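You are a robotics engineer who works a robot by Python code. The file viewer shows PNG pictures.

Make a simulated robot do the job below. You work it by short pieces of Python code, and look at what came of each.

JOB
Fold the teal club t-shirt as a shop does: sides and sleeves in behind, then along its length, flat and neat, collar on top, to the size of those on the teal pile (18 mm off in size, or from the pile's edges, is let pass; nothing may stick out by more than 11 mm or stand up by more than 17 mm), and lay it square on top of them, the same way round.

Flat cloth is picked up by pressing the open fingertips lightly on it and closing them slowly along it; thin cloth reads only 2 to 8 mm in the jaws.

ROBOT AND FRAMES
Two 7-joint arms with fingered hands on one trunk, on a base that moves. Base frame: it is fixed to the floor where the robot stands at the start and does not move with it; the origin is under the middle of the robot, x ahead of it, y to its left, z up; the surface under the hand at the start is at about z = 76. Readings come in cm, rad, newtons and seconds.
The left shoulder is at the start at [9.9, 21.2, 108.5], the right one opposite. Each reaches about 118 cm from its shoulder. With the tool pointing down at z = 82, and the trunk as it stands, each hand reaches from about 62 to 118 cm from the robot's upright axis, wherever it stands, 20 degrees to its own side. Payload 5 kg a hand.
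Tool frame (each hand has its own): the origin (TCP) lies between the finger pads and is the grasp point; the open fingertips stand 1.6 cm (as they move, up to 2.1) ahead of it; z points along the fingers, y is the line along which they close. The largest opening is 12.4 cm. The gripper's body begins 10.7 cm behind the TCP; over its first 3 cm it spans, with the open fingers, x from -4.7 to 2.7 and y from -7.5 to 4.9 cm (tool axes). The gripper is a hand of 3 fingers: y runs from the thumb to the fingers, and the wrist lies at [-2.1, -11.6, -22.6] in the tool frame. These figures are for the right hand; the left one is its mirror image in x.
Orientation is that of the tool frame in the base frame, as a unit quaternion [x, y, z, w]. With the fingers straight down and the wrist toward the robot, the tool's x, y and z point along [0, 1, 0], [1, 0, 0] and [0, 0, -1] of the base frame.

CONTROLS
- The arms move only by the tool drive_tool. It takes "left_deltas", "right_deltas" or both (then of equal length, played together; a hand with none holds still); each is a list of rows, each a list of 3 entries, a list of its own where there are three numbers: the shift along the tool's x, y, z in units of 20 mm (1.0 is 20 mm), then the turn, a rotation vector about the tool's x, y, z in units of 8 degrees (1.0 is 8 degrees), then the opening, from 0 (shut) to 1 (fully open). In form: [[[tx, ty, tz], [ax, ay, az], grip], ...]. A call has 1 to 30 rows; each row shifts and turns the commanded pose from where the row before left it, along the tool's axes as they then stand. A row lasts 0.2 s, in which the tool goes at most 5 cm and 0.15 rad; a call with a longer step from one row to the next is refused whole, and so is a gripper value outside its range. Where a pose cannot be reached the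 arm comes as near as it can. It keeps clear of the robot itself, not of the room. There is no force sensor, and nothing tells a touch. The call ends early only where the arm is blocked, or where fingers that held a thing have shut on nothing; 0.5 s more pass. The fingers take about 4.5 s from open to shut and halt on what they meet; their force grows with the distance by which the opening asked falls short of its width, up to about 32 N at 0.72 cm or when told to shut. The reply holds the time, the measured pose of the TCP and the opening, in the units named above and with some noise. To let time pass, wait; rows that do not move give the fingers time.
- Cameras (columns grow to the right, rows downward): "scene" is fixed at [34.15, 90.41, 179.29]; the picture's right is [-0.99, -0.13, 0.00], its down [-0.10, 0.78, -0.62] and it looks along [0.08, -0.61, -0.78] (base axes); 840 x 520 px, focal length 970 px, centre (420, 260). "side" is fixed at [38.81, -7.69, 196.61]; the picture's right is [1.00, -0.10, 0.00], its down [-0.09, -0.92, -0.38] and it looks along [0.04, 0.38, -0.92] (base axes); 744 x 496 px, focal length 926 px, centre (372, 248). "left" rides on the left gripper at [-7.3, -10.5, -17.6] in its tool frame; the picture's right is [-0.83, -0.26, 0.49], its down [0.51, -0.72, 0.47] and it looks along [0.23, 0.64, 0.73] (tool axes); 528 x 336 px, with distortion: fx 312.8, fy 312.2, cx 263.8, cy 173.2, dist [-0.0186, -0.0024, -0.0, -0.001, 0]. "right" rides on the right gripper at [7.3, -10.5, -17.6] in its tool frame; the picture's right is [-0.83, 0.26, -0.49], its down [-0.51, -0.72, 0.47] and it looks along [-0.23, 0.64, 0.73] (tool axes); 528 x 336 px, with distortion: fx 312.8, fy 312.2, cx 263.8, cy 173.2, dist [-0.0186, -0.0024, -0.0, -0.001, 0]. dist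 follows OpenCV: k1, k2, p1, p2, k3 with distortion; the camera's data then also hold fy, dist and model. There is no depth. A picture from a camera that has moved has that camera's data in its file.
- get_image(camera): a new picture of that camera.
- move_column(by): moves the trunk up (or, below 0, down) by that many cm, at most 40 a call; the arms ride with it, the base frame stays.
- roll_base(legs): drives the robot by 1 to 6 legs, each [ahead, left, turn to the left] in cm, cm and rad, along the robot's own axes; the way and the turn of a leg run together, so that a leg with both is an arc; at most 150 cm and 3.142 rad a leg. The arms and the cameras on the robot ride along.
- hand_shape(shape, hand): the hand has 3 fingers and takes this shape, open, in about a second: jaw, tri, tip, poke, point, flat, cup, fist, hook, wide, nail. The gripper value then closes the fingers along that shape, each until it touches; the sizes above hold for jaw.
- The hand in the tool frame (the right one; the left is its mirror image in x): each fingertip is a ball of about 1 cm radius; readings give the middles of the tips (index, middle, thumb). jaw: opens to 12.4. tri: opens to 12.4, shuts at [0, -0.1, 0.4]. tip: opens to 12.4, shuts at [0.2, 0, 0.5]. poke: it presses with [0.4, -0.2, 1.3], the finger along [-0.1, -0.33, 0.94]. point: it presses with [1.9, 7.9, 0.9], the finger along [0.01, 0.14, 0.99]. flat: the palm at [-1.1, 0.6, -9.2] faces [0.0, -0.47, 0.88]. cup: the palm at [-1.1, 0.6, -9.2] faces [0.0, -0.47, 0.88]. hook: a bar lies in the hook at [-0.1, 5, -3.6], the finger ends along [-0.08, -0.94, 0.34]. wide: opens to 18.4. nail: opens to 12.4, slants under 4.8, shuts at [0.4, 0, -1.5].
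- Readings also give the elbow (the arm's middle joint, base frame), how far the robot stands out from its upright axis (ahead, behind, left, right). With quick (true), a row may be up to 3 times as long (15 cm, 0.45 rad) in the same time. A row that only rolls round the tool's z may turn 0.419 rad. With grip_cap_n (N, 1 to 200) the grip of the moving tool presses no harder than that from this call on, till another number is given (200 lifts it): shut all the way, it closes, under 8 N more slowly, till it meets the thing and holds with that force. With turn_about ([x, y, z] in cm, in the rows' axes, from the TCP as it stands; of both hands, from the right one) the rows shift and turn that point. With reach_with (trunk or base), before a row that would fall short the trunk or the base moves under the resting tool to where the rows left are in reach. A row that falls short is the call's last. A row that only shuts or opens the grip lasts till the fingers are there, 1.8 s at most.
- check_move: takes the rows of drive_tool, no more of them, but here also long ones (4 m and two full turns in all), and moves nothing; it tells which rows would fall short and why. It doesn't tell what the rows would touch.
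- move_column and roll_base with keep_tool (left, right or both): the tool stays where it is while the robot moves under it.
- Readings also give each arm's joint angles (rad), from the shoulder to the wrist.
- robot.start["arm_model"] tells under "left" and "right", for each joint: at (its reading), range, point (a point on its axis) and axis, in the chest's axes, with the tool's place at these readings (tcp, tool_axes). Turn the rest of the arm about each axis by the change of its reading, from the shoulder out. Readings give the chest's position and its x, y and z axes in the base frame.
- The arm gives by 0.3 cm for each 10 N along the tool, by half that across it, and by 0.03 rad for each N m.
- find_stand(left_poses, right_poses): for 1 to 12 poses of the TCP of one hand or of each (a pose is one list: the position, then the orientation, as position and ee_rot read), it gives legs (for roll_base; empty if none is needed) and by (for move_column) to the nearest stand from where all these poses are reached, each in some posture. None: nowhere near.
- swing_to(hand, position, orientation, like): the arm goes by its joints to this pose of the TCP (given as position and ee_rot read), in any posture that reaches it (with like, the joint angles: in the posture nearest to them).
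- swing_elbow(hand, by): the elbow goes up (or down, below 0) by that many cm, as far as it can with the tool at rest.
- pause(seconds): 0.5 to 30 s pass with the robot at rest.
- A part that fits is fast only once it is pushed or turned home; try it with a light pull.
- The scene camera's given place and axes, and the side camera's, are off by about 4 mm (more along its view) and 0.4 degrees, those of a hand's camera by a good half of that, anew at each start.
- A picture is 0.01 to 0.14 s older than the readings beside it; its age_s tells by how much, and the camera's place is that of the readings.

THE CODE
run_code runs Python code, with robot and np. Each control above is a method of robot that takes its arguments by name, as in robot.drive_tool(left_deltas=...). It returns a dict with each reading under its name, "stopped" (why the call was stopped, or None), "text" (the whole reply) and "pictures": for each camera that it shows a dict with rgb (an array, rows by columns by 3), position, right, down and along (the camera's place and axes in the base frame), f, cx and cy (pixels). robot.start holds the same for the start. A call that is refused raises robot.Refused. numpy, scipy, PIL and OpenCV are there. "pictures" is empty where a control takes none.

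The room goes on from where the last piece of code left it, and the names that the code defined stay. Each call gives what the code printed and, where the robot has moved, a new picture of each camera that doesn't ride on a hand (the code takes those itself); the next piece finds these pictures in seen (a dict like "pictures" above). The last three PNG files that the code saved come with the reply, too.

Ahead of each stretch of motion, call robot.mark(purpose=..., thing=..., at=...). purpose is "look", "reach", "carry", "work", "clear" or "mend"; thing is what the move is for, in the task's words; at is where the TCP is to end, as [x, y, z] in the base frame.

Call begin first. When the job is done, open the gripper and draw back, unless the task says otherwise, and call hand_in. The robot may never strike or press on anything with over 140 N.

Request:
begin()

```text
The code runs in /workdir/runs/start0.
time_s: 0.0
left_position: [40.06, 49.72, 101.17]
left_ee_rot: [0.708, 0.706, -0.001, 0.001]
left_gripper_width: 12.38
left_shape: jaw
left_fingertips: [[-0.9, 7.1, 0.4], [1.66, 7.23, 0.49], [0.01, -7.18, 0.18]]
left_joint angles: [0.199, 1.075, 1.269, 2.428, 1.529, -1.831, 0.391]
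left_elbow: [2.61, 64.9, 90.21]
right_position: [59.93, 4.97, 98.78]
right_ee_rot: [0.705, 0.71, 0.001, 0.001]
right_gripper_width: 12.38
right_shape: jaw
right_fingertips: [[0.91, 7.07, 0.36], [-1.62, 7.17, 0.53], [0.01, -7.27, 0.22]]
right_joint angles: [2.421, 0.506, -1.468, 2.231, 1.206, -1.707, 1.672]
right_elbow: [52.4, -41.3, 118.3]
trunk travel left (down, up): [-27.4, 29.0]
robot x, y, heading: [0.3, 0.03, 0.002]
stands out: [69.0, 30.0, 73.0, 48.0]
chest position: [8.3, -0.0, 109.67]
chest axes: [[0.8066, -0.0001, -0.591], [0.0001, 1.0, 0.0], [0.591, -0.0001, 0.8066]]
at 0 s; pictures: scene, side
```

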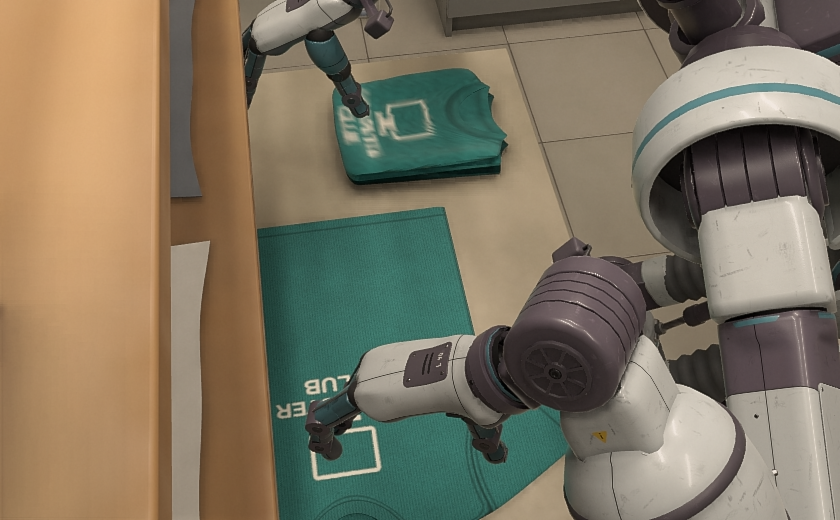

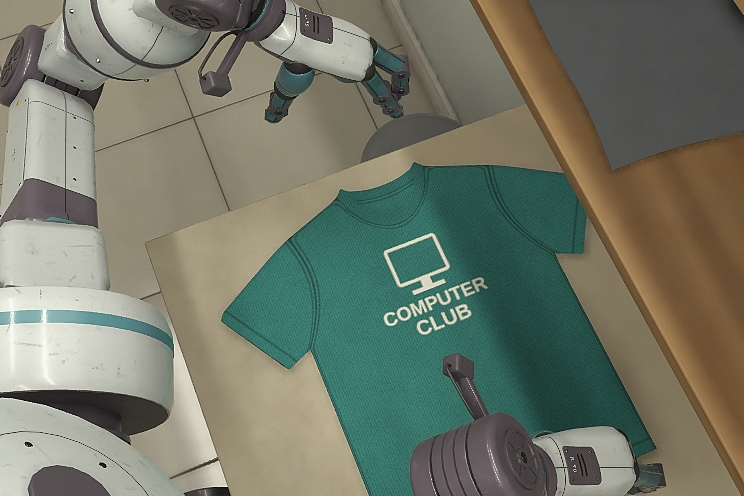

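```python
from PIL import Image
import json
print(robot.start.keys())
print(robot.start['text'] if 'text' in robot.start else '')
print(json.dumps(robot.start['arm_model'],default=lambda o:np.array(o).tolist()))
P={}
for c in ['scene','side','left','right']:
    r=robot.get_image(camera=c)
    print(r.keys())
    p=r['pictures'][c]
    P[c]=p
    print(c,{k:v for k,v in p.items() if k!='rgb'})
Image.fromarray(P['left']['rgb']).resize((1056,672),Image.LANCZOS).save('l.png')
Image.fromarray(P['right']['rgb']).resize((1056,672),Image.LANCZOS).save('r.png')
```

```text
dict_keys(['stopped', 'text', 'time_s', 'left_position', 'left_ee_rot', 'left_gripper_width', 'left_shape', 'left_fingertips', 'left_joint angles', 'left_elbow', 'right_position', 'right_ee_rot', 'right_gripper_width', 'right_shape', 'right_fingertips', 'right_joint angles', 'right_elbow', 'trunk travel left (down, up)', 'robot x, y, heading', 'stands out', 'chest position', 'chest axes', 'pictures', 'arm_model'])
time_s: 0.0
left_position: [40.06, 49.72, 101.17]
left_ee_rot: [0.708, 0.706, -0.001, 0.001]
left_gripper_width: 12.38
left_shape: jaw
left_fingertips: [[-0.9, 7.1, 0.4], [1.66, 7.23, 0.49], [0.01, -7.18, 0.18]]
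left_joint angles: [0.199, 1.075, 1.269, 2.428, 1.529, -1.831, 0.391]
left_elbow: [2.61, 64.9, 90.21]
right_position: [59.93, 4.97, 98.78]
right_ee_rot: [0.705, 0.71, 0.001, 0.001]
right_gripper_width: 12.38
right_shape: jaw
right_fingertips: [[0.91, 7.07, 0.36], [-1.62, 7.17, 0.53], [0.01, -7.27, 0.22]]
right_joint angles: [2.421, 0.506, -1.468, 2.231, 1.206, -1.707, 1.672]
right_elbow: [52.4, -41.3, 118.3]
trunk travel left (down, up): [-27.4, 29.0]
robot x, y, heading: [0.3, 0.03, 0.002]
stands out: [69.0, 30.0, 73.0, 48.0]
chest position: [8.3, -0.0, 109.67]
chest axes: [[0.8066, -0.0001, -0.591], [0.0001, 1.0, 0.0], [0.591, -0.0001, 0.8066]]
{"left": {"at": [0.19984, 1.076, 1.26903, 2.42758, 1.52856, -1.8312, 0.3913], "range": [[-1.15192, 2.96706], [-0.40143, 2.56563], [-2.56563, 2.56563], [0.03491, 2.51327], [-2.86234, 2.86234], [-2.00713, 2.00713], [-3.00197, 3.00197]], "point": [[2.0, 12.79, 0.0], [2.0, 21.17, 0.0], [3.35, 33.8, -6.68], [6.96, 64.9, -19.1], [7.66, 63.0, -4.66], [7.97, 51.94, 23.26], [13.24, 51.92, 21.67]], "axis": [[0.0, -1.0, 0.0], [0.9801, 0.0, 0.1985], [-0.0942, -0.8801, 0.4654], [0.9877, -0.1412, -0.0669], [-0.0104, 0.3682, -0.9297], [-0.1141, -0.9241, -0.3647], [-0.9573, 0.0041, 0.2892]], "slides": [false, false, false, false, false, false, false], "tcp": [30.62, 49.71, 11.9], "tool_axes": [[0.0041, 1.0, -0.0005], [0.8071, -0.003, 0.5905], [0.5905, -0.0028, -0.8071]]}, "right": {"at": [2.4213, 0.50632, -1.4673, 2.23088, 1.20602, -1.70623, 1.67255], "range": [[-1.15192, 2.96706], [-0.40143, 2.56563], [-2.56563, 2.56563], [0.03491, 2.51327], [-2.86234, 2.86234], [-2.00713, 2.00713], [-3.00197, 3.00197]], "point": [[2.0, -12.8, 0.0], [2.0, -21.17, 0.0], [10.28, -28.13, 9.43], [30.46, -41.25, 32.99], [30.31, -26.8, 34.92], [25.39, 2.76, 33.03],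 [30.66, 2.78, 31.46]], "axis": [[0.0, -1.0, 0.0], [0.7517, 0.0, -0.6596], [0.5768, -0.485, 0.6573], [-0.7807, -0.0904, 0.6183], [-0.1638, 0.9845, -0.0628], [0.2848, 0.1081, 0.9525], [0.9579, 0.0039, -0.2869]], "slides": [false, false, false, false, false, false, false], "tcp": [48.07, 4.97, 21.71], "tool_axes": [[-0.0056, 1.0, -0.0051], [0.8056, 0.0076, 0.5924], [0.5924, -0.0008, -0.8056]]}}
dict_keys(['stopped', 'text', 'taken', 'pictures'])
scene {'position': array([ 34.15,  90.41, 179.29]), 'right': array([-0.9915, -0.1302,  0.    ]), 'down': array([-0.1022,  0.7778, -0.6202]), 'along': array([ 0.0808, -0.6149, -0.7844]), 'f': 970.3, 'cx': 420.0, 'cy': 260.0, 'age_s': 0.087}
dict_keys(['stopped', 'text', 'taken', 'pictures'])
side {'position': array([ 38.81,  -7.69, 196.61]), 'right': array([ 0.9953, -0.0964,  0.    ]), 'down': array([-0.0891, -0.9194, -0.3832]), 'along': array([ 0.0369,  0.3814, -0.9237]), 'f': 925.5, 'cx': 372.0, 'cy': 248.0, 'age_s': 0.082}
dict_keys(['stopped', 'text', 'taken', 'pictures'])
left {'position': array([ 29.48,  42.46, 118.81]), 'right': array([-0.2648, -0.8313, -0.4887]), 'down': array([-0.7211,  0.5072, -0.472 ]), 'along': array([ 0.6402,  0.2274, -0.7337]), 'f': 312.8, 'cx': 263.8, 'cy': 173.2, 'fy': 312.2, 'dist': array([-0.0186, -0.0024, -0.    , -0.001 ,  0.    ]), 'model': 'radial', 'age_s': 0.099}
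dict_keys(['stopped', 'text', 'taken', 'pictures'])
right {'position': array([ 49.45,  12.2 , 116.23]), 'right': array([ 0.2681, -0.8272,  0.4937]), 'down': array([-0.7173, -0.5136, -0.471 ]), 'along': array([ 0.6432, -0.2278, -0.7311]), 'f': 312.8, 'cx': 263.8, 'cy': 173.2, 'fy': 312.2, 'dist': array([-0.0186, -0.0024, -0.    , -0.001 ,  0.    ]), 'model': 'radial', 'age_s': 0.08}
at 0 s; pictures: l.png, r.png
```

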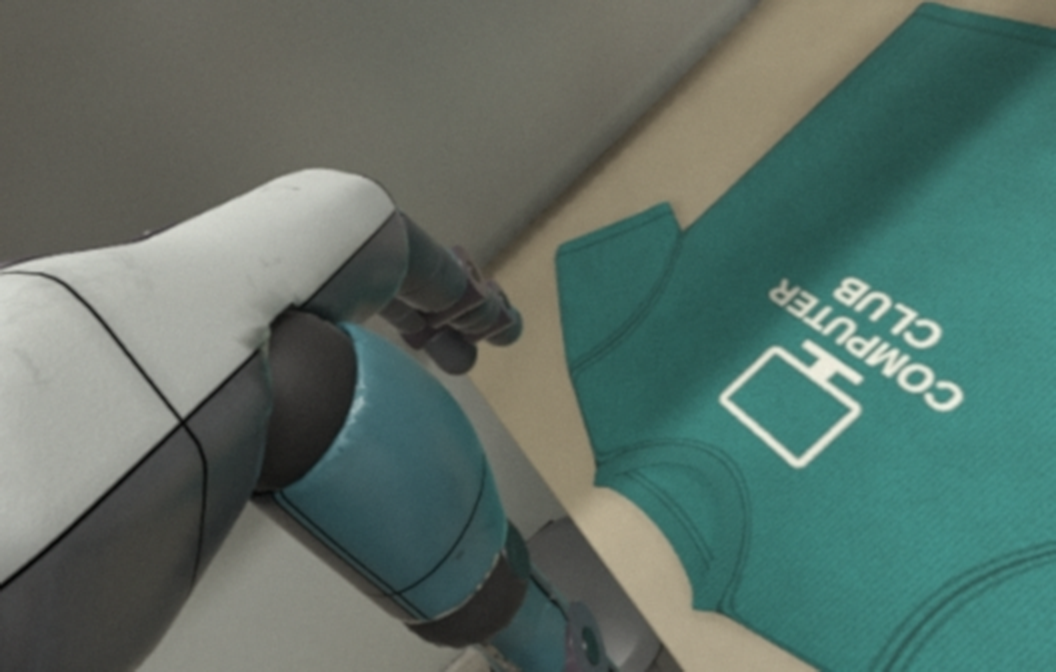

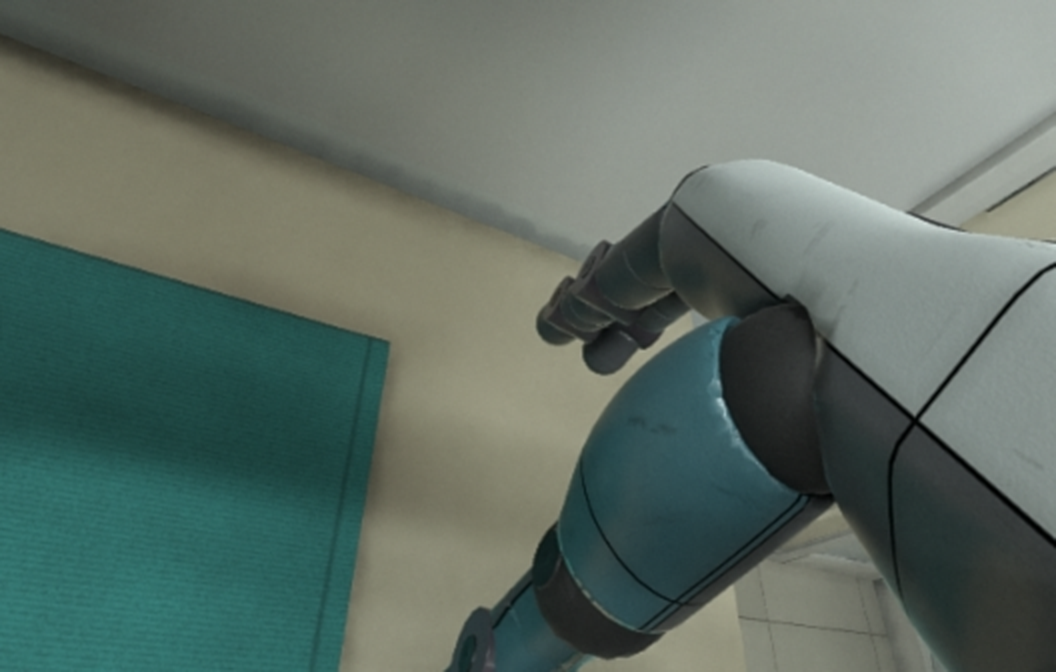

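```python
import cv2
def proj(p,X):
    X=np.asarray(X,float); d=X-np.array(p['position'])
    x=d@np.array(p['right']); y=d@np.array(p['down']); z=d@np.array(p['along'])
    z=np.where(z>1e-3,z,np.nan)
    x=x/z;y=y/z
    if 'dist' in p and p['dist'] is not None:
        k1,k2,p1,p2,k3=p['dist']; r2=x*x+y*y; f=1+k1*r2+k2*r2**2+k3*r2**3
        f=np.where(r2<3,f,np.nan)
        x,y=x*f+2*p1*x*y+p2*(r2+2*x*x), y*f+p1*(r2+2*y*y)+2*p2*x*y
    return np.stack([p['f']*x+p['cx'],p.get('fy',p['f'])*y+p['cy']],-1)
def ray(p,u,v):
    x=(u-p['cx'])/p['f']; y=(v-p['cy'])/p.get('fy',p['f'])
    if 'dist' in p and p['dist'] is not None:
        K=np.array([[p['f'],0,p['cx']],[0,p.get('fy',p['f']),p['cy']],[0,0,1]])
        x,y=cv2.undistortPoints(np.array([[[u,v]]],float),K,np.array(p['dist']))[0,0]
    d=x*np.array(p['right'])+y*np.array(p['down'])+np.array(p['along'])
    return np.array(p['position']),d/np.linalg.norm(d)
def onz(p,u,v,z=76):
    o,d=ray(p,u,v); return o+d*(z-o[2])/d[2]
def tri(obs):
    A=np.zeros((3,3));b=np.zeros(3)
    for p,u,v in obs:
        o,d=ray(p,u,v);M=np.eye(3)-np.outer(d,d);A+=M;b+=M@o
    X=np.linalg.solve(A,b)
    return X,[np.round(proj(p,X)-[u,v],1) for p,u,v in obs]
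def top(p,z=76,xr=(0,110),yr=(-60,60),s=8,grid=10):
    # image: up=+x, left=+y
    xs=np.arange(xr[1],xr[0],-1/s); ys=np.arange(yr[1],yr[0],-1/s)
    Y,X=np.meshgrid(ys,xs)
    uv=proj(p,np.stack([X,Y,np.full_like(X,z)],-1)); uv=np.nan_to_num(uv,nan=-10).astype(np.float32)
    im=cv2.remap(p['rgb'],uv[...,0],uv[...,1],cv2.INTER_CUBIC)
    im=np.ascontiguousarray(im)
    if grid:
        ov=im.copy()
        for x in range(int(np.ceil(xr[0]/grid)*grid),int(xr[1])+1,grid):
            r=int((xr[1]-x)*s); cv2.line(ov,(0,r),(im.shape[1],r),(255,255,0),1); cv2.putText(im,str(x),(2,r-2),0,0.45,(255,255,0),1);cv2.putText(ov,str(x),(2,r-2),0,0.45,(255,255,0),1)
        for y in range(int(np.ceil(yr[0]/grid)*grid),int(yr[1])+1,grid):
            c=int((yr[1]-y)*s); cv2.line(ov,(c,0),(c,im.shape[0]),(255,255,0),1); cv2.putText(im,str(y),(c+2,12),0,0.45,(255,255,0),1);cv2.putText(ov,str(y),(c+2,12),0,0.45,(255,255,0),1)
        im=cv2.addWeighted(im,0.7,ov,0.3,0)
    return im
def sv(im,n): Image.fromarray(im).save(n)
sv(top(P['scene']),'a.png'); sv(top(P['side']),'b.png')
sv(np.maximum(top(P['left']),top(P['right'])),'c.png')
P0=P
```

```text
at 0 s; pictures: a.png, b.png, c.png
```

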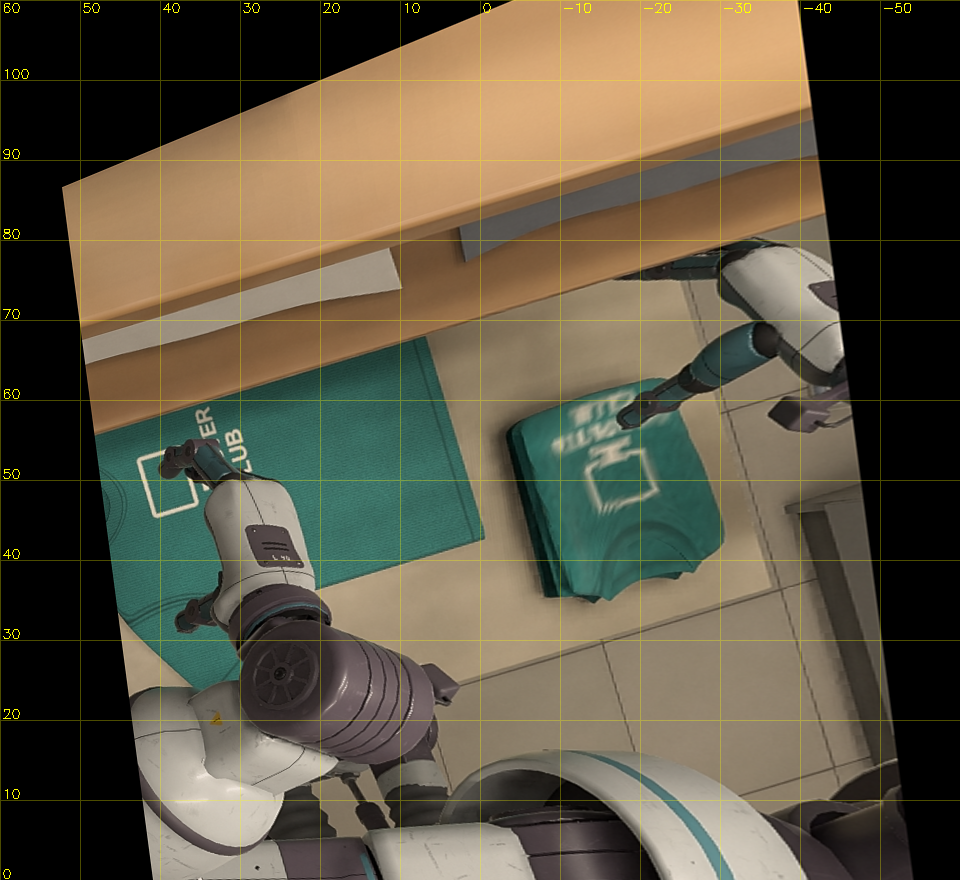

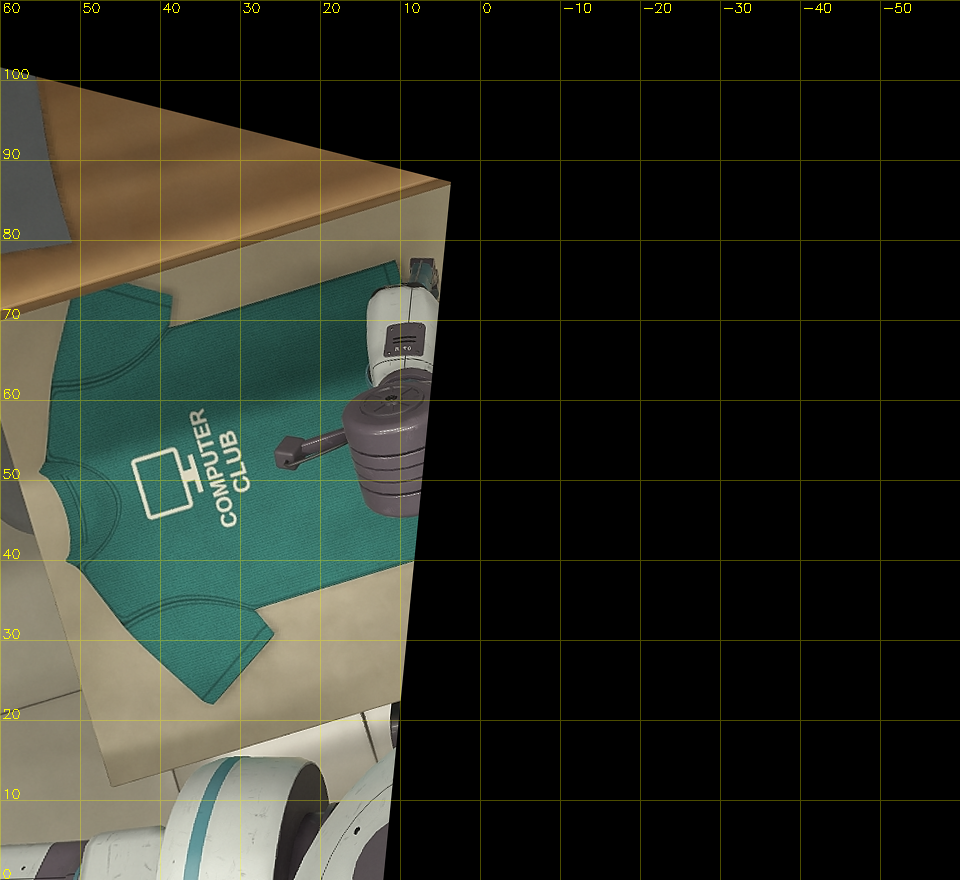

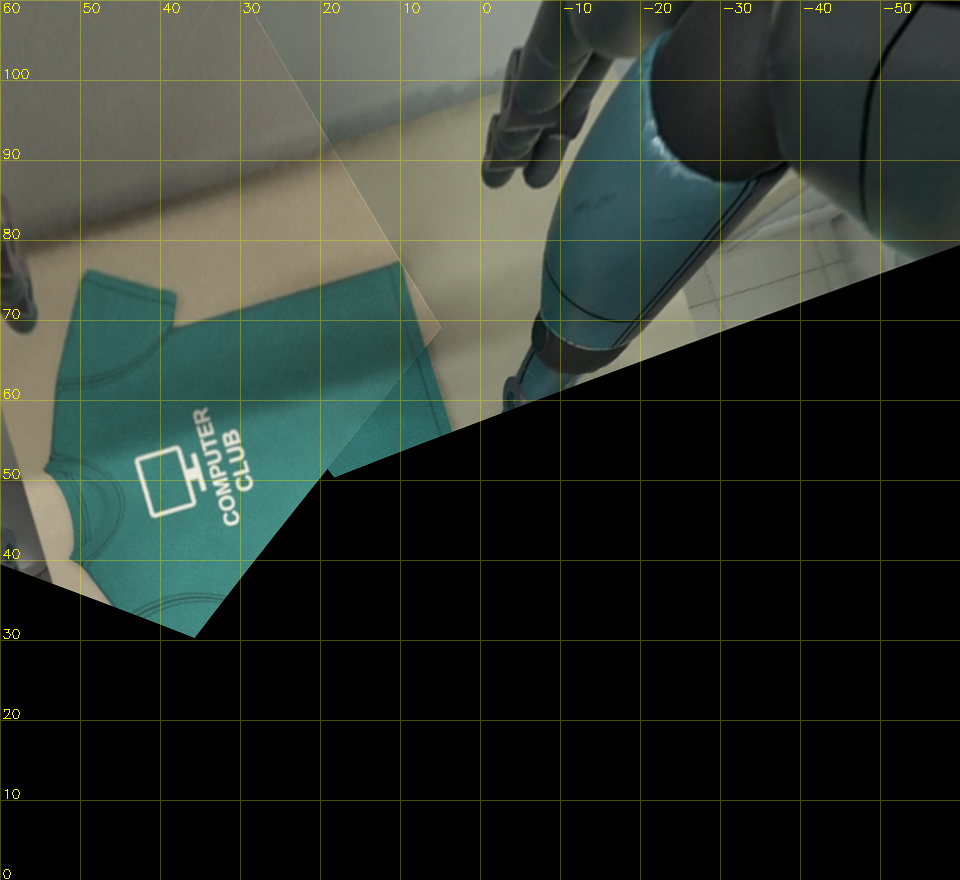

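```python
def grab(c,n=6):
    ps=[robot.get_image(camera=c)['pictures'][c] for _ in range(n)]
    p=dict(ps[-1]); p['rgb']=np.mean([q['rgb'].astype(float) for q in ps],0).round().astype(np.uint8)
    p['position']=np.mean([q['position'] for q in ps],0)
    return p
def crop(p,x0,y0,x1,y1,s=4,gain=1.0,tick=20):
    im=cv2.resize(p['rgb'][y0:y1,x0:x1],None,fx=s,fy=s,interpolation=cv2.INTER_CUBIC)
    im=np.clip(im.astype(float)*gain,0,255).astype(np.uint8)
    for x in range((x0//tick+1)*tick,x1,tick):
        c=int((x-x0+.5)*s); cv2.line(im,(c,0),(c,8),(255,255,0),1); cv2.putText(im,str(x),(c-12,20),0,0.4,(255,255,0),1)
    for y in range((y0//tick+1)*tick,y1,tick):
        r=int((y-y0+.5)*s); cv2.line(im,(0,r),(8,r),(255,255,0),1); cv2.putText(im,str(y),(10,r+4),0,0.4,(255,255,0),1)
    return im
P0={c:grab(c) for c in ['scene','side','left','right']}
sv(crop(P0['scene'],310,45,540,215,5,1.4),'a.png')
sv(crop(P0['side'],200,140,620,400,3,1.3),'b.png')
```

```text
at 0 s; pictures: a.png, b.png
```

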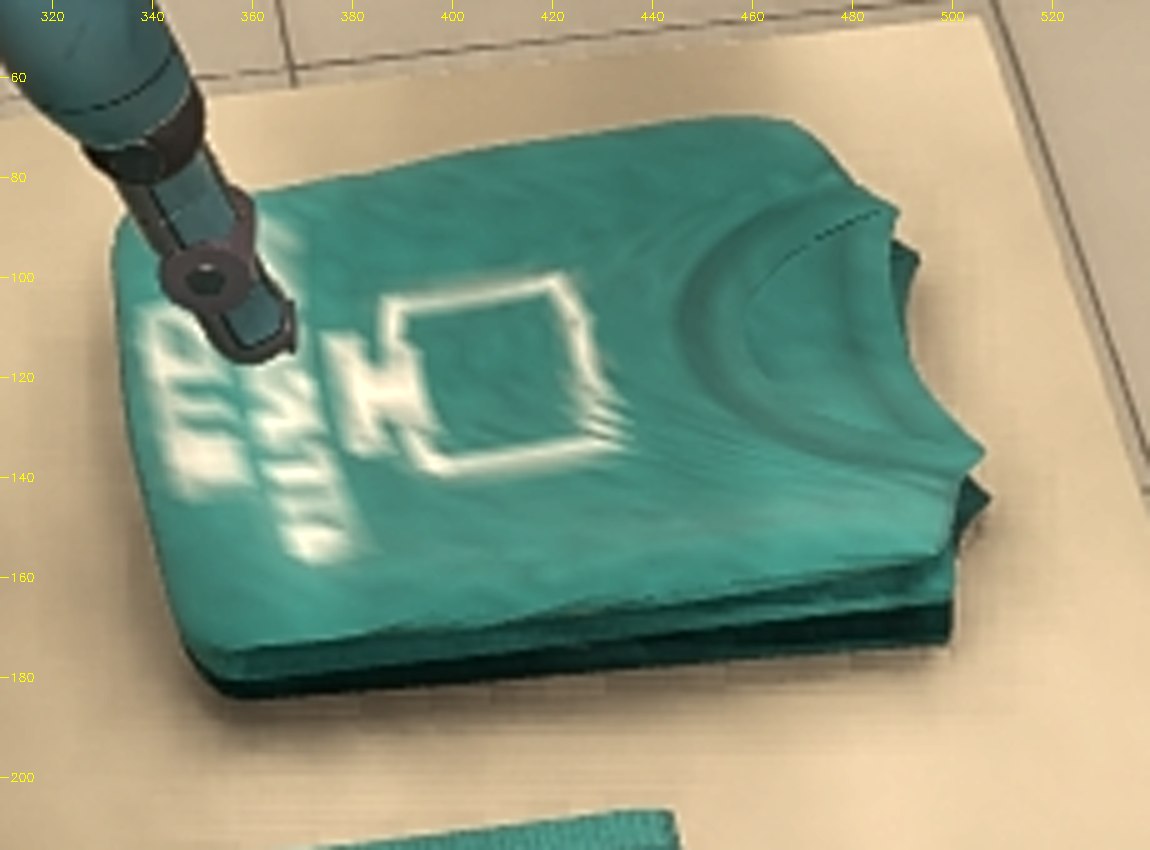

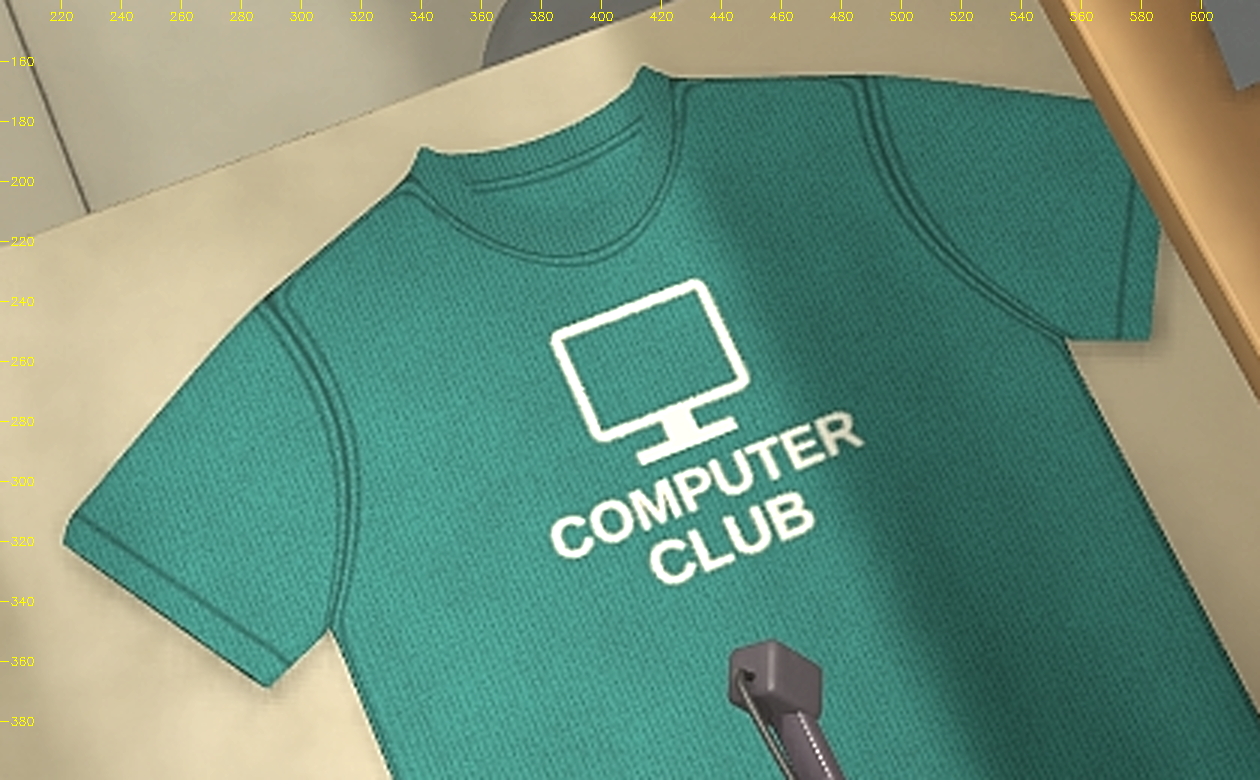

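```python
S,D,L,R=P0['scene'],P0['side'],P0['left'],P0['right']
print(tri([(D,432,233.5),(L,360/1,199.5)]))
print(tri([(D,399,286),(L,431,204)]))
print(tri([(D,340.5,188.5),(L,347,304)]))
print(tri([(D,414,161.5),(L,297.5,242)]))
print(tri([(D,582,253),(L,334,101)]))
print(tri([(D,656,449),(L,462,1),(R,194.5,171)]))
print(tri([(D,383,250),(L,400,233),(S,381,471)]))
for nm,p,u,v in [('tab FL',D,145,242),('tab front',D,217,496),('tab left',D,523,105),('tab FR',S,506,48),('tab front',S,574,255),('tab right',S,265,75),
  ('hem near',S,444.5,207),('hem far',D,656,449),('pit near',D,310,349),('pit far',D,555,253),('sl near top',D,221,320),('sl near bot',D,289,368),('col near',D,340.5,188.5),('col far',D,414,161.5),('sh near',D,288,238),('sh far',D,489,165),('sl far bot',D,582,253)]:
    print(nm,onz(p,u,v).round(1))
```

```text
(array([52.19256489, 43.13794617, 76.73401866]), [array([-0.3,  0.4]), array([-0.5, -0.2])])
(array([46.668449  , 35.68414008, 76.90121889]), [array([-0.6,  0.5]), array([-0.7, -0.3])])
(array([39.88930585, 51.02553103, 77.49046938]), [array([-0.5,  0.6]), array([-0.8, -0.4])])
(array([50.85211581, 54.37919834, 77.08456772]), [array([-0.7,  1.6]), array([-1.7, -0.3])])
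(array([72.71709265, 38.13699293, 76.5199477 ]), [array([-0.6,  1.2]), array([-1. , -0.2])])
(array([77.30885379, 10.30237756, 76.27310867]), [array([-0.5,  1.6]), array([-1.6, -0.9]), array([-1.,  1.])])
(array([45.09470771, 41.15272555, 76.82125251]), [array([0.1, 1.1]), array([-2. ,  0.7]), array([ 0.4, -1.2])])
tab FL [11.8 46.1 76. ]
tab front [20.8 10.1 76. ]
tab left [68.5 63.1 76. ]
tab FR [ 36.6 -36.4  76. ]
tab front [24.1  5.8 76. ]
tab right [ 74.3 -24.7  76. ]
hem near [42.6 -0.5 76. ]
hem far [77.5 10.5 76. ]
pit near [33.9 28.2 76. ]
pit far [69.2 38.9 76. ]
sl near top [22.1 33.5 76. ]
sl near bot [30.9 25.9 76. ]
col near [40.  51.8 76. ]
col far [51.1 55.2 76. ]
sh near [31.9 44.8 76. ]
sh far [62.  53.6 76. ]
sl far bot [73.  38.5 76. ]
at 0 s; pictures: none, as the robot has not moved
```

```python
TH=np.radians(16.7)
A_=np.array([np.cos(TH),np.sin(TH),0]);B_=np.array([-np.sin(TH),np.cos(TH),0]);Z_=np.array([0,0,1.])
RT=np.stack([A_,B_,Z_],1)
def W(a,b,z): return RT@np.array([a,b,z],float)
def T(X): return RT.T@np.asarray(X,float)
def topT(p,z=76.4,ar=(20,96),br=(-50,46),s=10,grid=5,gain=1.2):
    xs=ar[1]-(np.arange(int((ar[1]-ar[0])*s)))/s; ys=br[1]-(np.arange(int((br[1]-br[0])*s)))/s
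    Y,X=np.meshgrid(ys,xs)
    uv=proj(p,np.stack([X,Y,np.full_like(X,z)],-1)@RT.T); uv=np.nan_to_num(uv,nan=-10).astype(np.float32)
    im=cv2.remap(p['rgb'],uv[...,0],uv[...,1],cv2.INTER_CUBIC)
    im=np.ascontiguousarray(np.clip(im*float(gain),0,255).astype(np.uint8))
    if grid:
        ov=im.copy()
        for x in range(int(np.ceil(ar[0]/grid)*grid),int(ar[1])+1,grid):
            r=int(round((ar[1]-x)*s)); cv2.line(ov,(0,r),(im.shape[1],r),(255,255,0),1)
            for q in (im,ov): cv2.putText(q,str(x),(2,r-2),0,0.45,(255,255,0),1)
        for y in range(int(np.ceil(br[0]/grid)*grid),int(br[1])+1,grid):
            c=int(round((br[1]-y)*s)); cv2.line(ov,(c,0),(c,im.shape[0]),(255,255,0),1)
            for q in (im,ov): cv2.putText(q,str(y),(c+2,12),0,0.45,(255,255,0),1)
        im=cv2.addWeighted(im,0.78,ov,0.22,0)
    return im
# shelf edges: rays in a-z plane
def az(p,u,v):
    o,d=ray(p,u,v); o=T(o); d=T(d); return o,d
for nm,p,pts in [('scene lower shelf',S,[(239,0),(258,230),(277,519)]),('side lower shelf',D,[(470,0),(587,215),(743,483)]),('scene upper',S,[(169,0),(171,519)]),('left wall',L,[(245,135),(378,2)]),('right wall',R,[(2,18),(290,130)])]:
    for u,v in pts:
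        o,d=az(p,u,v); print(nm,o.round(1),'a at z=76,120,130,140:',[round(o[0]+d[0]*(z-o[2])/d[2],1) for z in (76,110,120,130,140,150)])
sv(topT(S,79.3,(28,66),(-48,-10),24,2,1.4),'a.png')
sv(topT(D,76.5,(22,92),(-20,46),14,5),'b.png')
sv(topT(S,76.5,(22,92),(-48,46),11,5),'c.png')
```

```text
scene lower shelf [ 58.7  76.8 179.3] a at z=76,120,130,140: [np.float64(67.2), np.float64(64.4), np.float64(63.6), np.float64(62.8), np.float64(61.9), np.float64(61.1)]
scene lower shelf [ 58.7  76.8 179.3] a at z=76,120,130,140: [np.float64(67.0), np.float64(64.3), np.float64(63.5), np.float64(62.7), np.float64(61.9), np.float64(61.0)]
scene lower shelf [ 58.7  76.8 179.3] a at z=76,120,130,140: [np.float64(67.4), np.float64(64.5), np.float64(63.7), np.float64(62.8), np.float64(62.0), np.float64(61.1)]
side lower shelf [ 35.  -18.5 196.6] a at z=76,120,130,140: [np.float64(84.4), np.float64(70.5), np.float64(66.4), np.float64(62.3), np.float64(58.2), np.float64(54.1)]
side lower shelf [ 35.  -18.5 196.6] a at z=76,120,130,140: [np.float64(84.3), np.float64(70.4), np.float64(66.3), np.float64(62.2), np.float64(58.1), np.float64(54.0)]
side lower shelf [ 35.  -18.5 196.6] a at z=76,120,130,140: [np.float64(85.4), np.float64(71.2), np.float64(67.0), np.float64(62.8), np.float64(58.7), np.float64(54.5)]
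scene upper [ 58.7  76.8 179.3] a at z=76,120,130,140: [np.float64(79.1), np.float64(72.4), np.float64(70.4), np.float64(68.4), np.float64(66.5), np.float64(64.5)]
scene upper [ 58.7  76.8 179.3] a at z=76,120,130,140: [np.float64(79.1), np.float64(72.4), np.float64(70.4), np.float64(68.4), np.float64(66.4), np.float64(64.5)]
left wall [ 40.4  32.2 118.8] a at z=76,120,130,140: [np.float64(91.7), np.float64(51.0), np.float64(39.0), np.float64(27.0), np.float64(15.0), np.float64(3.1)]
left wall [ 40.4  32.2 118.8] a at z=76,120,130,140: [np.float64(92.8), np.float64(51.2), np.float64(39.0), np.float64(26.7), np.float64(14.5), np.float64(2.3)]
right wall [ 50.9  -2.5 116.2] a at z=76,120,130,140: [np.float64(93.0), np.float64(57.4), np.float64(46.9), np.float64(36.4), np.float64(26.0), np.float64(15.5)]
right wall [ 50.9  -2.5 116.2] a at z=76,120,130,140: [np.float64(93.9), np.float64(57.5), np.float64(46.8), np.float64(36.1), np.float64(25.5), np.float64(14.8)]
at 0 s; pictures: a.png, b.png, c.png
```

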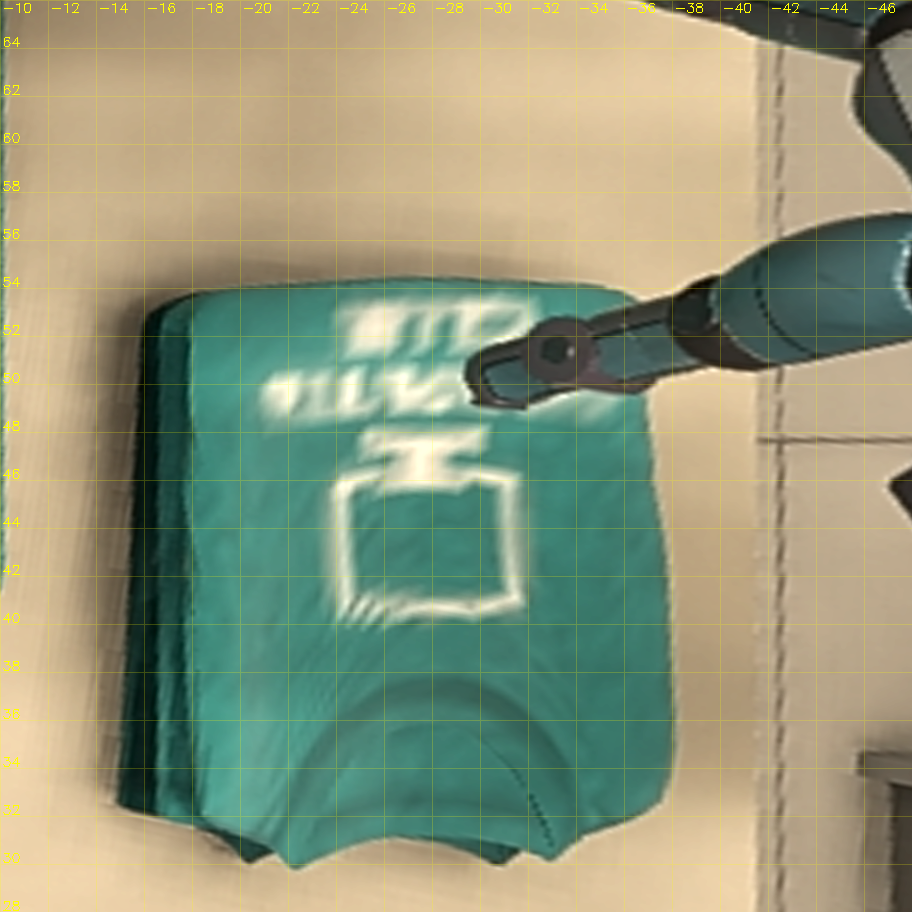

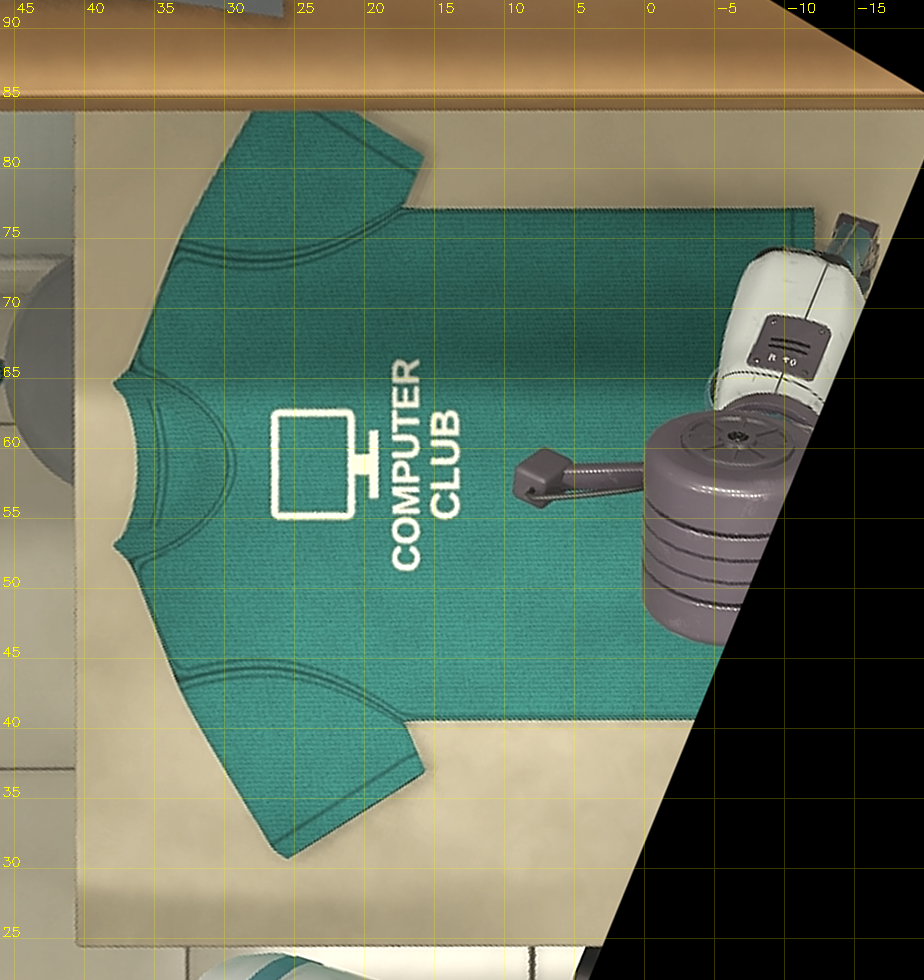

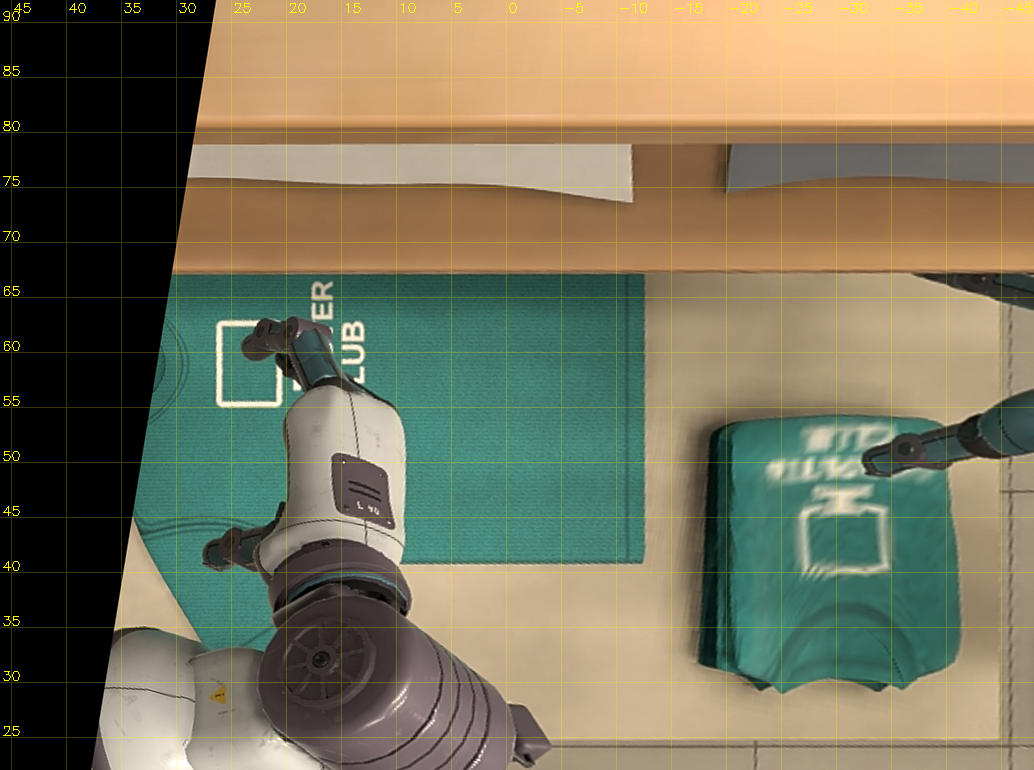

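```python
from scipy.spatial.transform import Rotation as Ro, Slerp
from scipy.optimize import least_squares
AM=robot.start['arm_model']
def fk(h,q):
    m=AM[h]; Rm=np.eye(3); t=np.zeros(3); pts=[]
    for i in range(7):
        p=np.array(m['point'][i]); ax=np.array(m['axis'][i]); ax=ax/np.linalg.norm(ax)
        pts.append(Rm@p+t)
        Ri=Ro.from_rotvec(ax*(q[i]-m['at'][i])).as_matrix()
        t=t+Rm@(p-Ri@p); Rm=Rm@Ri
    return Rm@np.array(m['tcp'])+t, Rm@np.array(m['tool_axes']).T, np.array(pts)
st=robot.start
C0=np.array(st['chest position']); CR0=np.array(st['chest axes']).T
for h in ['left','right']:
    p,Rm,pts=fk(h,st[h+'_joint angles']); print(C0+CR0@p,(CR0@Rm).round(2),(C0+pts@CR0.T).round(1))
RDOWN=np.array([[0,1,0],[1,0,0],[0,0,-1.]]).T
def ori(yaw=0,pitch=0,roll=0):
    # table frame; pitch>0: fingers point forward (along tool y), roll>0: fingers point to the left (tool x)
    return RT@Ro.from_euler('z',yaw,degrees=True).as_matrix()@Ro.from_euler('y',-pitch,degrees=True).as_matrix()@Ro.from_euler('x',roll,degrees=True).as_matrix()@RDOWN
def pose(a,b,z,yaw=0,pitch=0,roll=0): return list(W(a,b,z))+list(Ro.from_matrix(ori(yaw,pitch,roll)).as_quat())
print(T(ori(0,20,0)[:,2]),T(ori(0,0,20)[:,2]))
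Lp=[pose(48.7,33,78),pose(62,33,96),pose(42,33,78,0,30),pose(62,33,78),pose(44,33,96),pose(63,33,78,0,-20)]
Rp=[pose(48.7,-9.5,78),pose(62,-9.5,96),pose(42,-9.5,78,0,30),pose(62,-9.5,78),pose(44,-9.5,96),pose(63,-9.5,78,0,-20)]
print(robot.find_stand(left_poses=Lp,right_poses=Rp))
print(robot.find_stand(left_poses=[pose(61,13,78,-100)],right_poses=[pose(44,13,78,-80)]))
print(robot.find_stand(left_poses=[pose(61,13,78,-100),pose(61,13,104,-100),pose(30,-19,106,-10),pose(54,-19,82,-10)],right_poses=[pose(44,13,78,-80),pose(44,13,104,-80),pose(30,-36,106,10),pose(54,-36,82,10)]))
```

```text
[ 40.0124509   49.68782851 101.11792578] [[ 0.  1. -0.]
 [ 1. -0. -0.]
 [-0. -0. -1.]] [[  9.9  12.8 108.5]
 [  9.9  21.2 108.5]
 [  7.   33.8 102.3]
 [  2.6  64.9  90.1]
 [ 11.7  63.  101.3]
 [ 28.5  51.9 123.7]
 [ 31.8  51.9 119.3]]
[59.89074216  4.94433412 98.7203057 ] [[-0.01  1.    0.  ]
 [ 1.    0.01 -0.  ]
 [-0.    0.   -1.  ]] [[  9.9 -12.8 108.5]
 [  9.9 -21.2 108.5]
 [ 22.2 -28.1 111.2]
 [ 52.4 -41.2 118.3]
 [ 53.4 -26.8 119.9]
 [ 48.3   2.8 121.3]
 [ 51.6   2.8 116.9]]
[ 3.42020143e-01  1.35472938e-18 -9.39692621e-01] [-8.80251005e-19  3.42020143e-01 -9.39692621e-01]
{'stopped': None, 'text': 'legs: [[0.0, -15.0, 0.0]]\nby: 0.0', 'legs': [[0.0, -15.0, 0.0]], 'by': 0.0, 'pictures': {}}
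{'stopped': None, 'text': 'legs: []\nby: 0.0', 'legs': [], 'by': 0.0, 'pictures': {}}
{'stopped': None, 'text': 'legs: [[-7.5, 15.0, 0.0]]\nby: 0.0', 'legs': [[-7.5, 15.0, 0.0]], 'by': 0.0, 'pictures': {}}
at 0 s; pictures: scene, side
```

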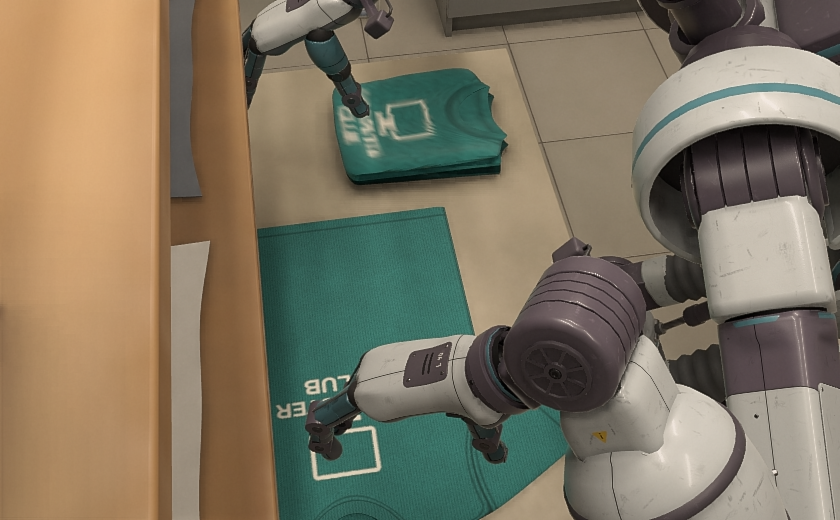

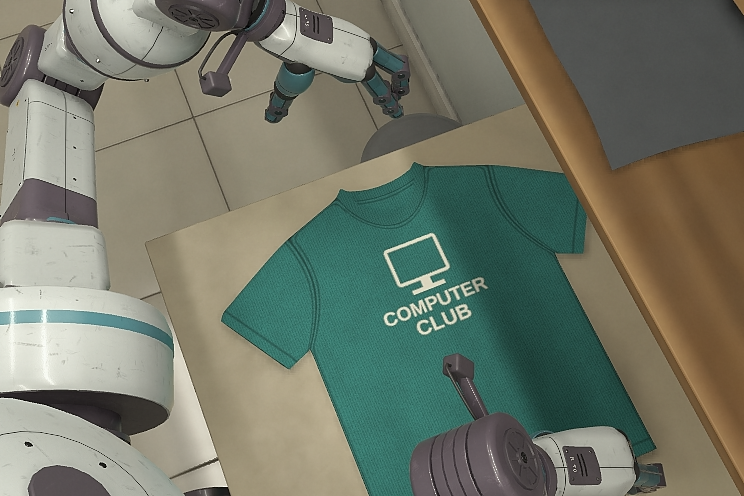

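```python
def ik(h,p,Rm,q0,C,CR,w=0.02):
    pl=CR.T@(np.array(p)-C); Rl=CR.T@Rm; rg=np.array(AM[h]['range'])
    mid=rg.mean(1); half=(rg[:,1]-rg[:,0])/2
    def f(q):
        pp,RR,_=fk(h,q)
        return np.r_[(pp-pl),20*Ro.from_matrix(RR@Rl.T).as_rotvec(),w*10*(q-q0),0.15*((q-mid)/half)**5]
    r=least_squares(f,np.clip(q0,rg[:,0]+1e-3,rg[:,1]-1e-3),bounds=(rg[:,0],rg[:,1]),max_nfev=30)
    return r.x,np.linalg.norm(r.fun[:6]),np.minimum(r.x-rg[:,0],rg[:,1]-r.x)
def chest(a,b,hd,dz=0):
    Rz=Ro.from_euler('z',TH+np.radians(hd)).as_matrix()
    return W(a,b,0)+Rz@np.array([8,0,109.67+dz]),Rz@CR0
def evalp(h,poses,a,b,hd,dz=0,q=None,pr=True):
    C,CR=chest(a,b,hd,dz); q=np.array(st[h+'_joint angles']) if q is None else q
    for ps in poses:
        for _ in range(3): q,e,m=ik(h,ps[:3],Ro.from_quat(ps[3:]).as_matrix(),q,C,CR)
        el=T(C+CR@fk(h,q)[2][3])
        if pr: print('  ',h[0],T(ps[:3]).round(0),'err %.2f'%e,'marg %.2f j%d'%(m.min(),m.argmin()),'elbow',el.round(0),q.round(2))
    return q
for a in (-15,-28):
    print('stand',a)
    evalp('left',Lp,a,11,0); evalp('right',Rp,a,11,0)
```

```text
stand -15
   l [49. 33. 78.] err 0.00 marg 0.19 j3 elbow [ 19.  73. 116.] [-0.56  2.07  0.93  2.32  0.8  -1.08  1.5 ]
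   l [62. 33. 96.] err 0.00 marg 0.36 j1 elbow [ 22.  69. 123.] [-0.41  2.2   1.13  1.97  1.27 -1.12  1.12]
   l [42. 33. 78.] err 4.11 marg 0.00 j3 elbow [ 15.  75. 111.] [-0.69  1.97  0.66  2.51 -0.25 -1.2   1.97]
   l [62. 33. 78.] err 0.00 marg 0.31 j1 elbow [ 26.  67. 118.] [-0.57  2.25  0.92  1.98  0.95 -0.91  1.38]
   l [44. 33. 96.] err 0.00 marg 0.09 j3 elbow [ 12.  75. 122.] [-0.2   1.99  1.04  2.42  1.25 -1.25  1.32]
   l [63. 33. 78.] err 0.00 marg 0.23 j1 elbow [ 29.  64. 116.] [-0.67  2.34  1.08  1.72  1.47 -1.07  0.95]
   r [ 49. -10.  78.] err 0.00 marg 0.19 j3 elbow [ 19. -52. 106.] [ 2.11  1.12 -1.68  2.32  0.78 -1.27  1.35]
   r [ 62. -10.  96.] err 0.00 marg 0.54 j3 elbow [ 25. -47. 112.] [ 2.31  0.96 -1.48  1.98  1.14 -1.37  1.05]
   r [ 42. -10.  78.] err 4.29 marg 0.00 j3 elbow [  8. -54.  95.] [ 1.32  1.24 -1.23  2.51 -0.16 -1.18  1.52]
   r [ 62. -10.  78.] err 0.00 marg 0.53 j3 elbow [ 23. -46.  95.] [ 1.71  0.92 -1.12  1.98  0.78 -1.36  1.  ]
   r [44. -9. 96.] err 0.00 marg 0.09 j3 elbow [ 18. -52. 106.] [ 2.04  1.12 -1.1   2.42  1.15 -1.63  1.21]
   r [63. -9. 78.] err 0.00 marg 0.55 j5 elbow [ 29. -43. 100.] [ 1.94  0.82 -1.32  1.72  1.18 -1.46  0.87]
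stand -28
   l [49. 33. 78.] err 0.00 marg 0.33 j1 elbow [ 12.  68. 117.] [-0.6   2.24  0.96  1.99  0.94 -0.93  1.37]
   l [62. 33. 96.] err 0.00 marg 0.20 j1 elbow [ 16.  63. 121.] [-0.56  2.37  1.23  1.59  1.34 -1.05  0.91]
   l [42. 33. 78.] err 0.00 marg 0.17 j3 elbow [  7.  73. 111.] [-0.75  2.08  0.89  2.34 -0.03 -1.18  1.89]
   l [62. 33. 78.] err 0.00 marg 0.18 j1 elbow [ 18.  63. 114.] [-0.76  2.38  1.14  1.6   1.1  -0.87  1.09]
   l [44. 33. 96.] err 0.00 marg 0.41 j3 elbow [  7.  71. 121.] [-0.43  2.12  1.2   2.11  1.24 -1.19  1.17]
   l [63. 33. 78.] err 0.00 marg 0.05 j1 elbow [ 22.  57. 111.] [-0.84  2.52  1.28  1.27  1.53 -1.13  0.68]
   r [ 49. -10.  78.] err 0.00 marg 0.52 j3 elbow [ 12. -47. 106.] [ 2.12  0.97 -1.65  1.99  0.87 -1.16  1.19]
   r [ 62. -10.  96.] err 0.00 marg 0.68 j0 elbow [ 18. -41. 112.] [ 2.29  0.78 -1.48  1.59  1.16 -1.28  0.86]
   r [ 42. -10.  78.] err 0.00 marg 0.17 j3 elbow [  3. -52.  99.] [ 1.79  1.13 -1.56  2.34 -0.   -1.22  1.57]
   r [ 62. -10.  78.] err 0.00 marg 0.85 j5 elbow [ 17. -41. 100.] [ 1.96  0.77 -1.38  1.6   0.9  -1.16  0.91]
   r [44. -9. 96.] err 0.00 marg 0.41 j3 elbow [ 10. -49. 109.] [ 2.18  1.   -1.3   2.11  1.11 -1.48  1.08]
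   r [63. -9. 78.] err 0.00 marg 0.64 j5 elbow [ 22. -35. 102.] [ 2.04  0.62 -1.4   1.27  1.24 -1.37  0.65]
at 0 s; pictures: none, as the robot has not moved
```

```python
robot.mark(purpose="reach",thing="teal club t-shirt",at=[float(x) for x in W(48.7,-9.5,78)])
r=robot.roll_base(legs=[[-29.7,6.9,0.29]],keep_tool="both")
print(r['text']); last=r
```

```text
time_s: 6.7
left_position: [39.9, 49.62, 101.19]
left_ee_rot: [0.707, 0.707, 0.001, 0.0]
left_gripper_width: 12.38
left_shape: jaw
left_fingertips: [[-0.9, 7.1, 0.4], [1.66, 7.23, 0.49], [0.01, -7.18, 0.18]]
left_joint angles: [-0.197, 2.244, 0.901, 1.798, 1.648, -0.859, 0.576]
left_elbow: [-13.0, 67.0, 128.41]
right_position: [59.74, 4.83, 98.81]
right_ee_rot: [0.705, 0.709, -0.001, -0.001]
right_gripper_width: 12.38
right_shape: jaw
right_fingertips: [[0.91, 7.07, 0.36], [-1.62, 7.17, 0.53], [0.01, -7.27, 0.22]]
right_joint angles: [2.356, 0.817, -1.511, 1.681, 1.107, -1.461, 1.147]
right_elbow: [27.93, -35.98, 114.01]
trunk travel left (down, up): [-27.3, 29.1]
robot x, y, heading: [-30.44, 2.49, 0.282]
stands out: [96.0, 30.0, 66.0, 62.0]
chest position: [-22.48, 4.89, 109.6]
chest axes: [[0.7729, 0.23, -0.5913], [-0.2851, 0.9585, 0.0002], [0.5668, 0.1685, 0.8065]]
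at 7 s; pictures: scene, side
```

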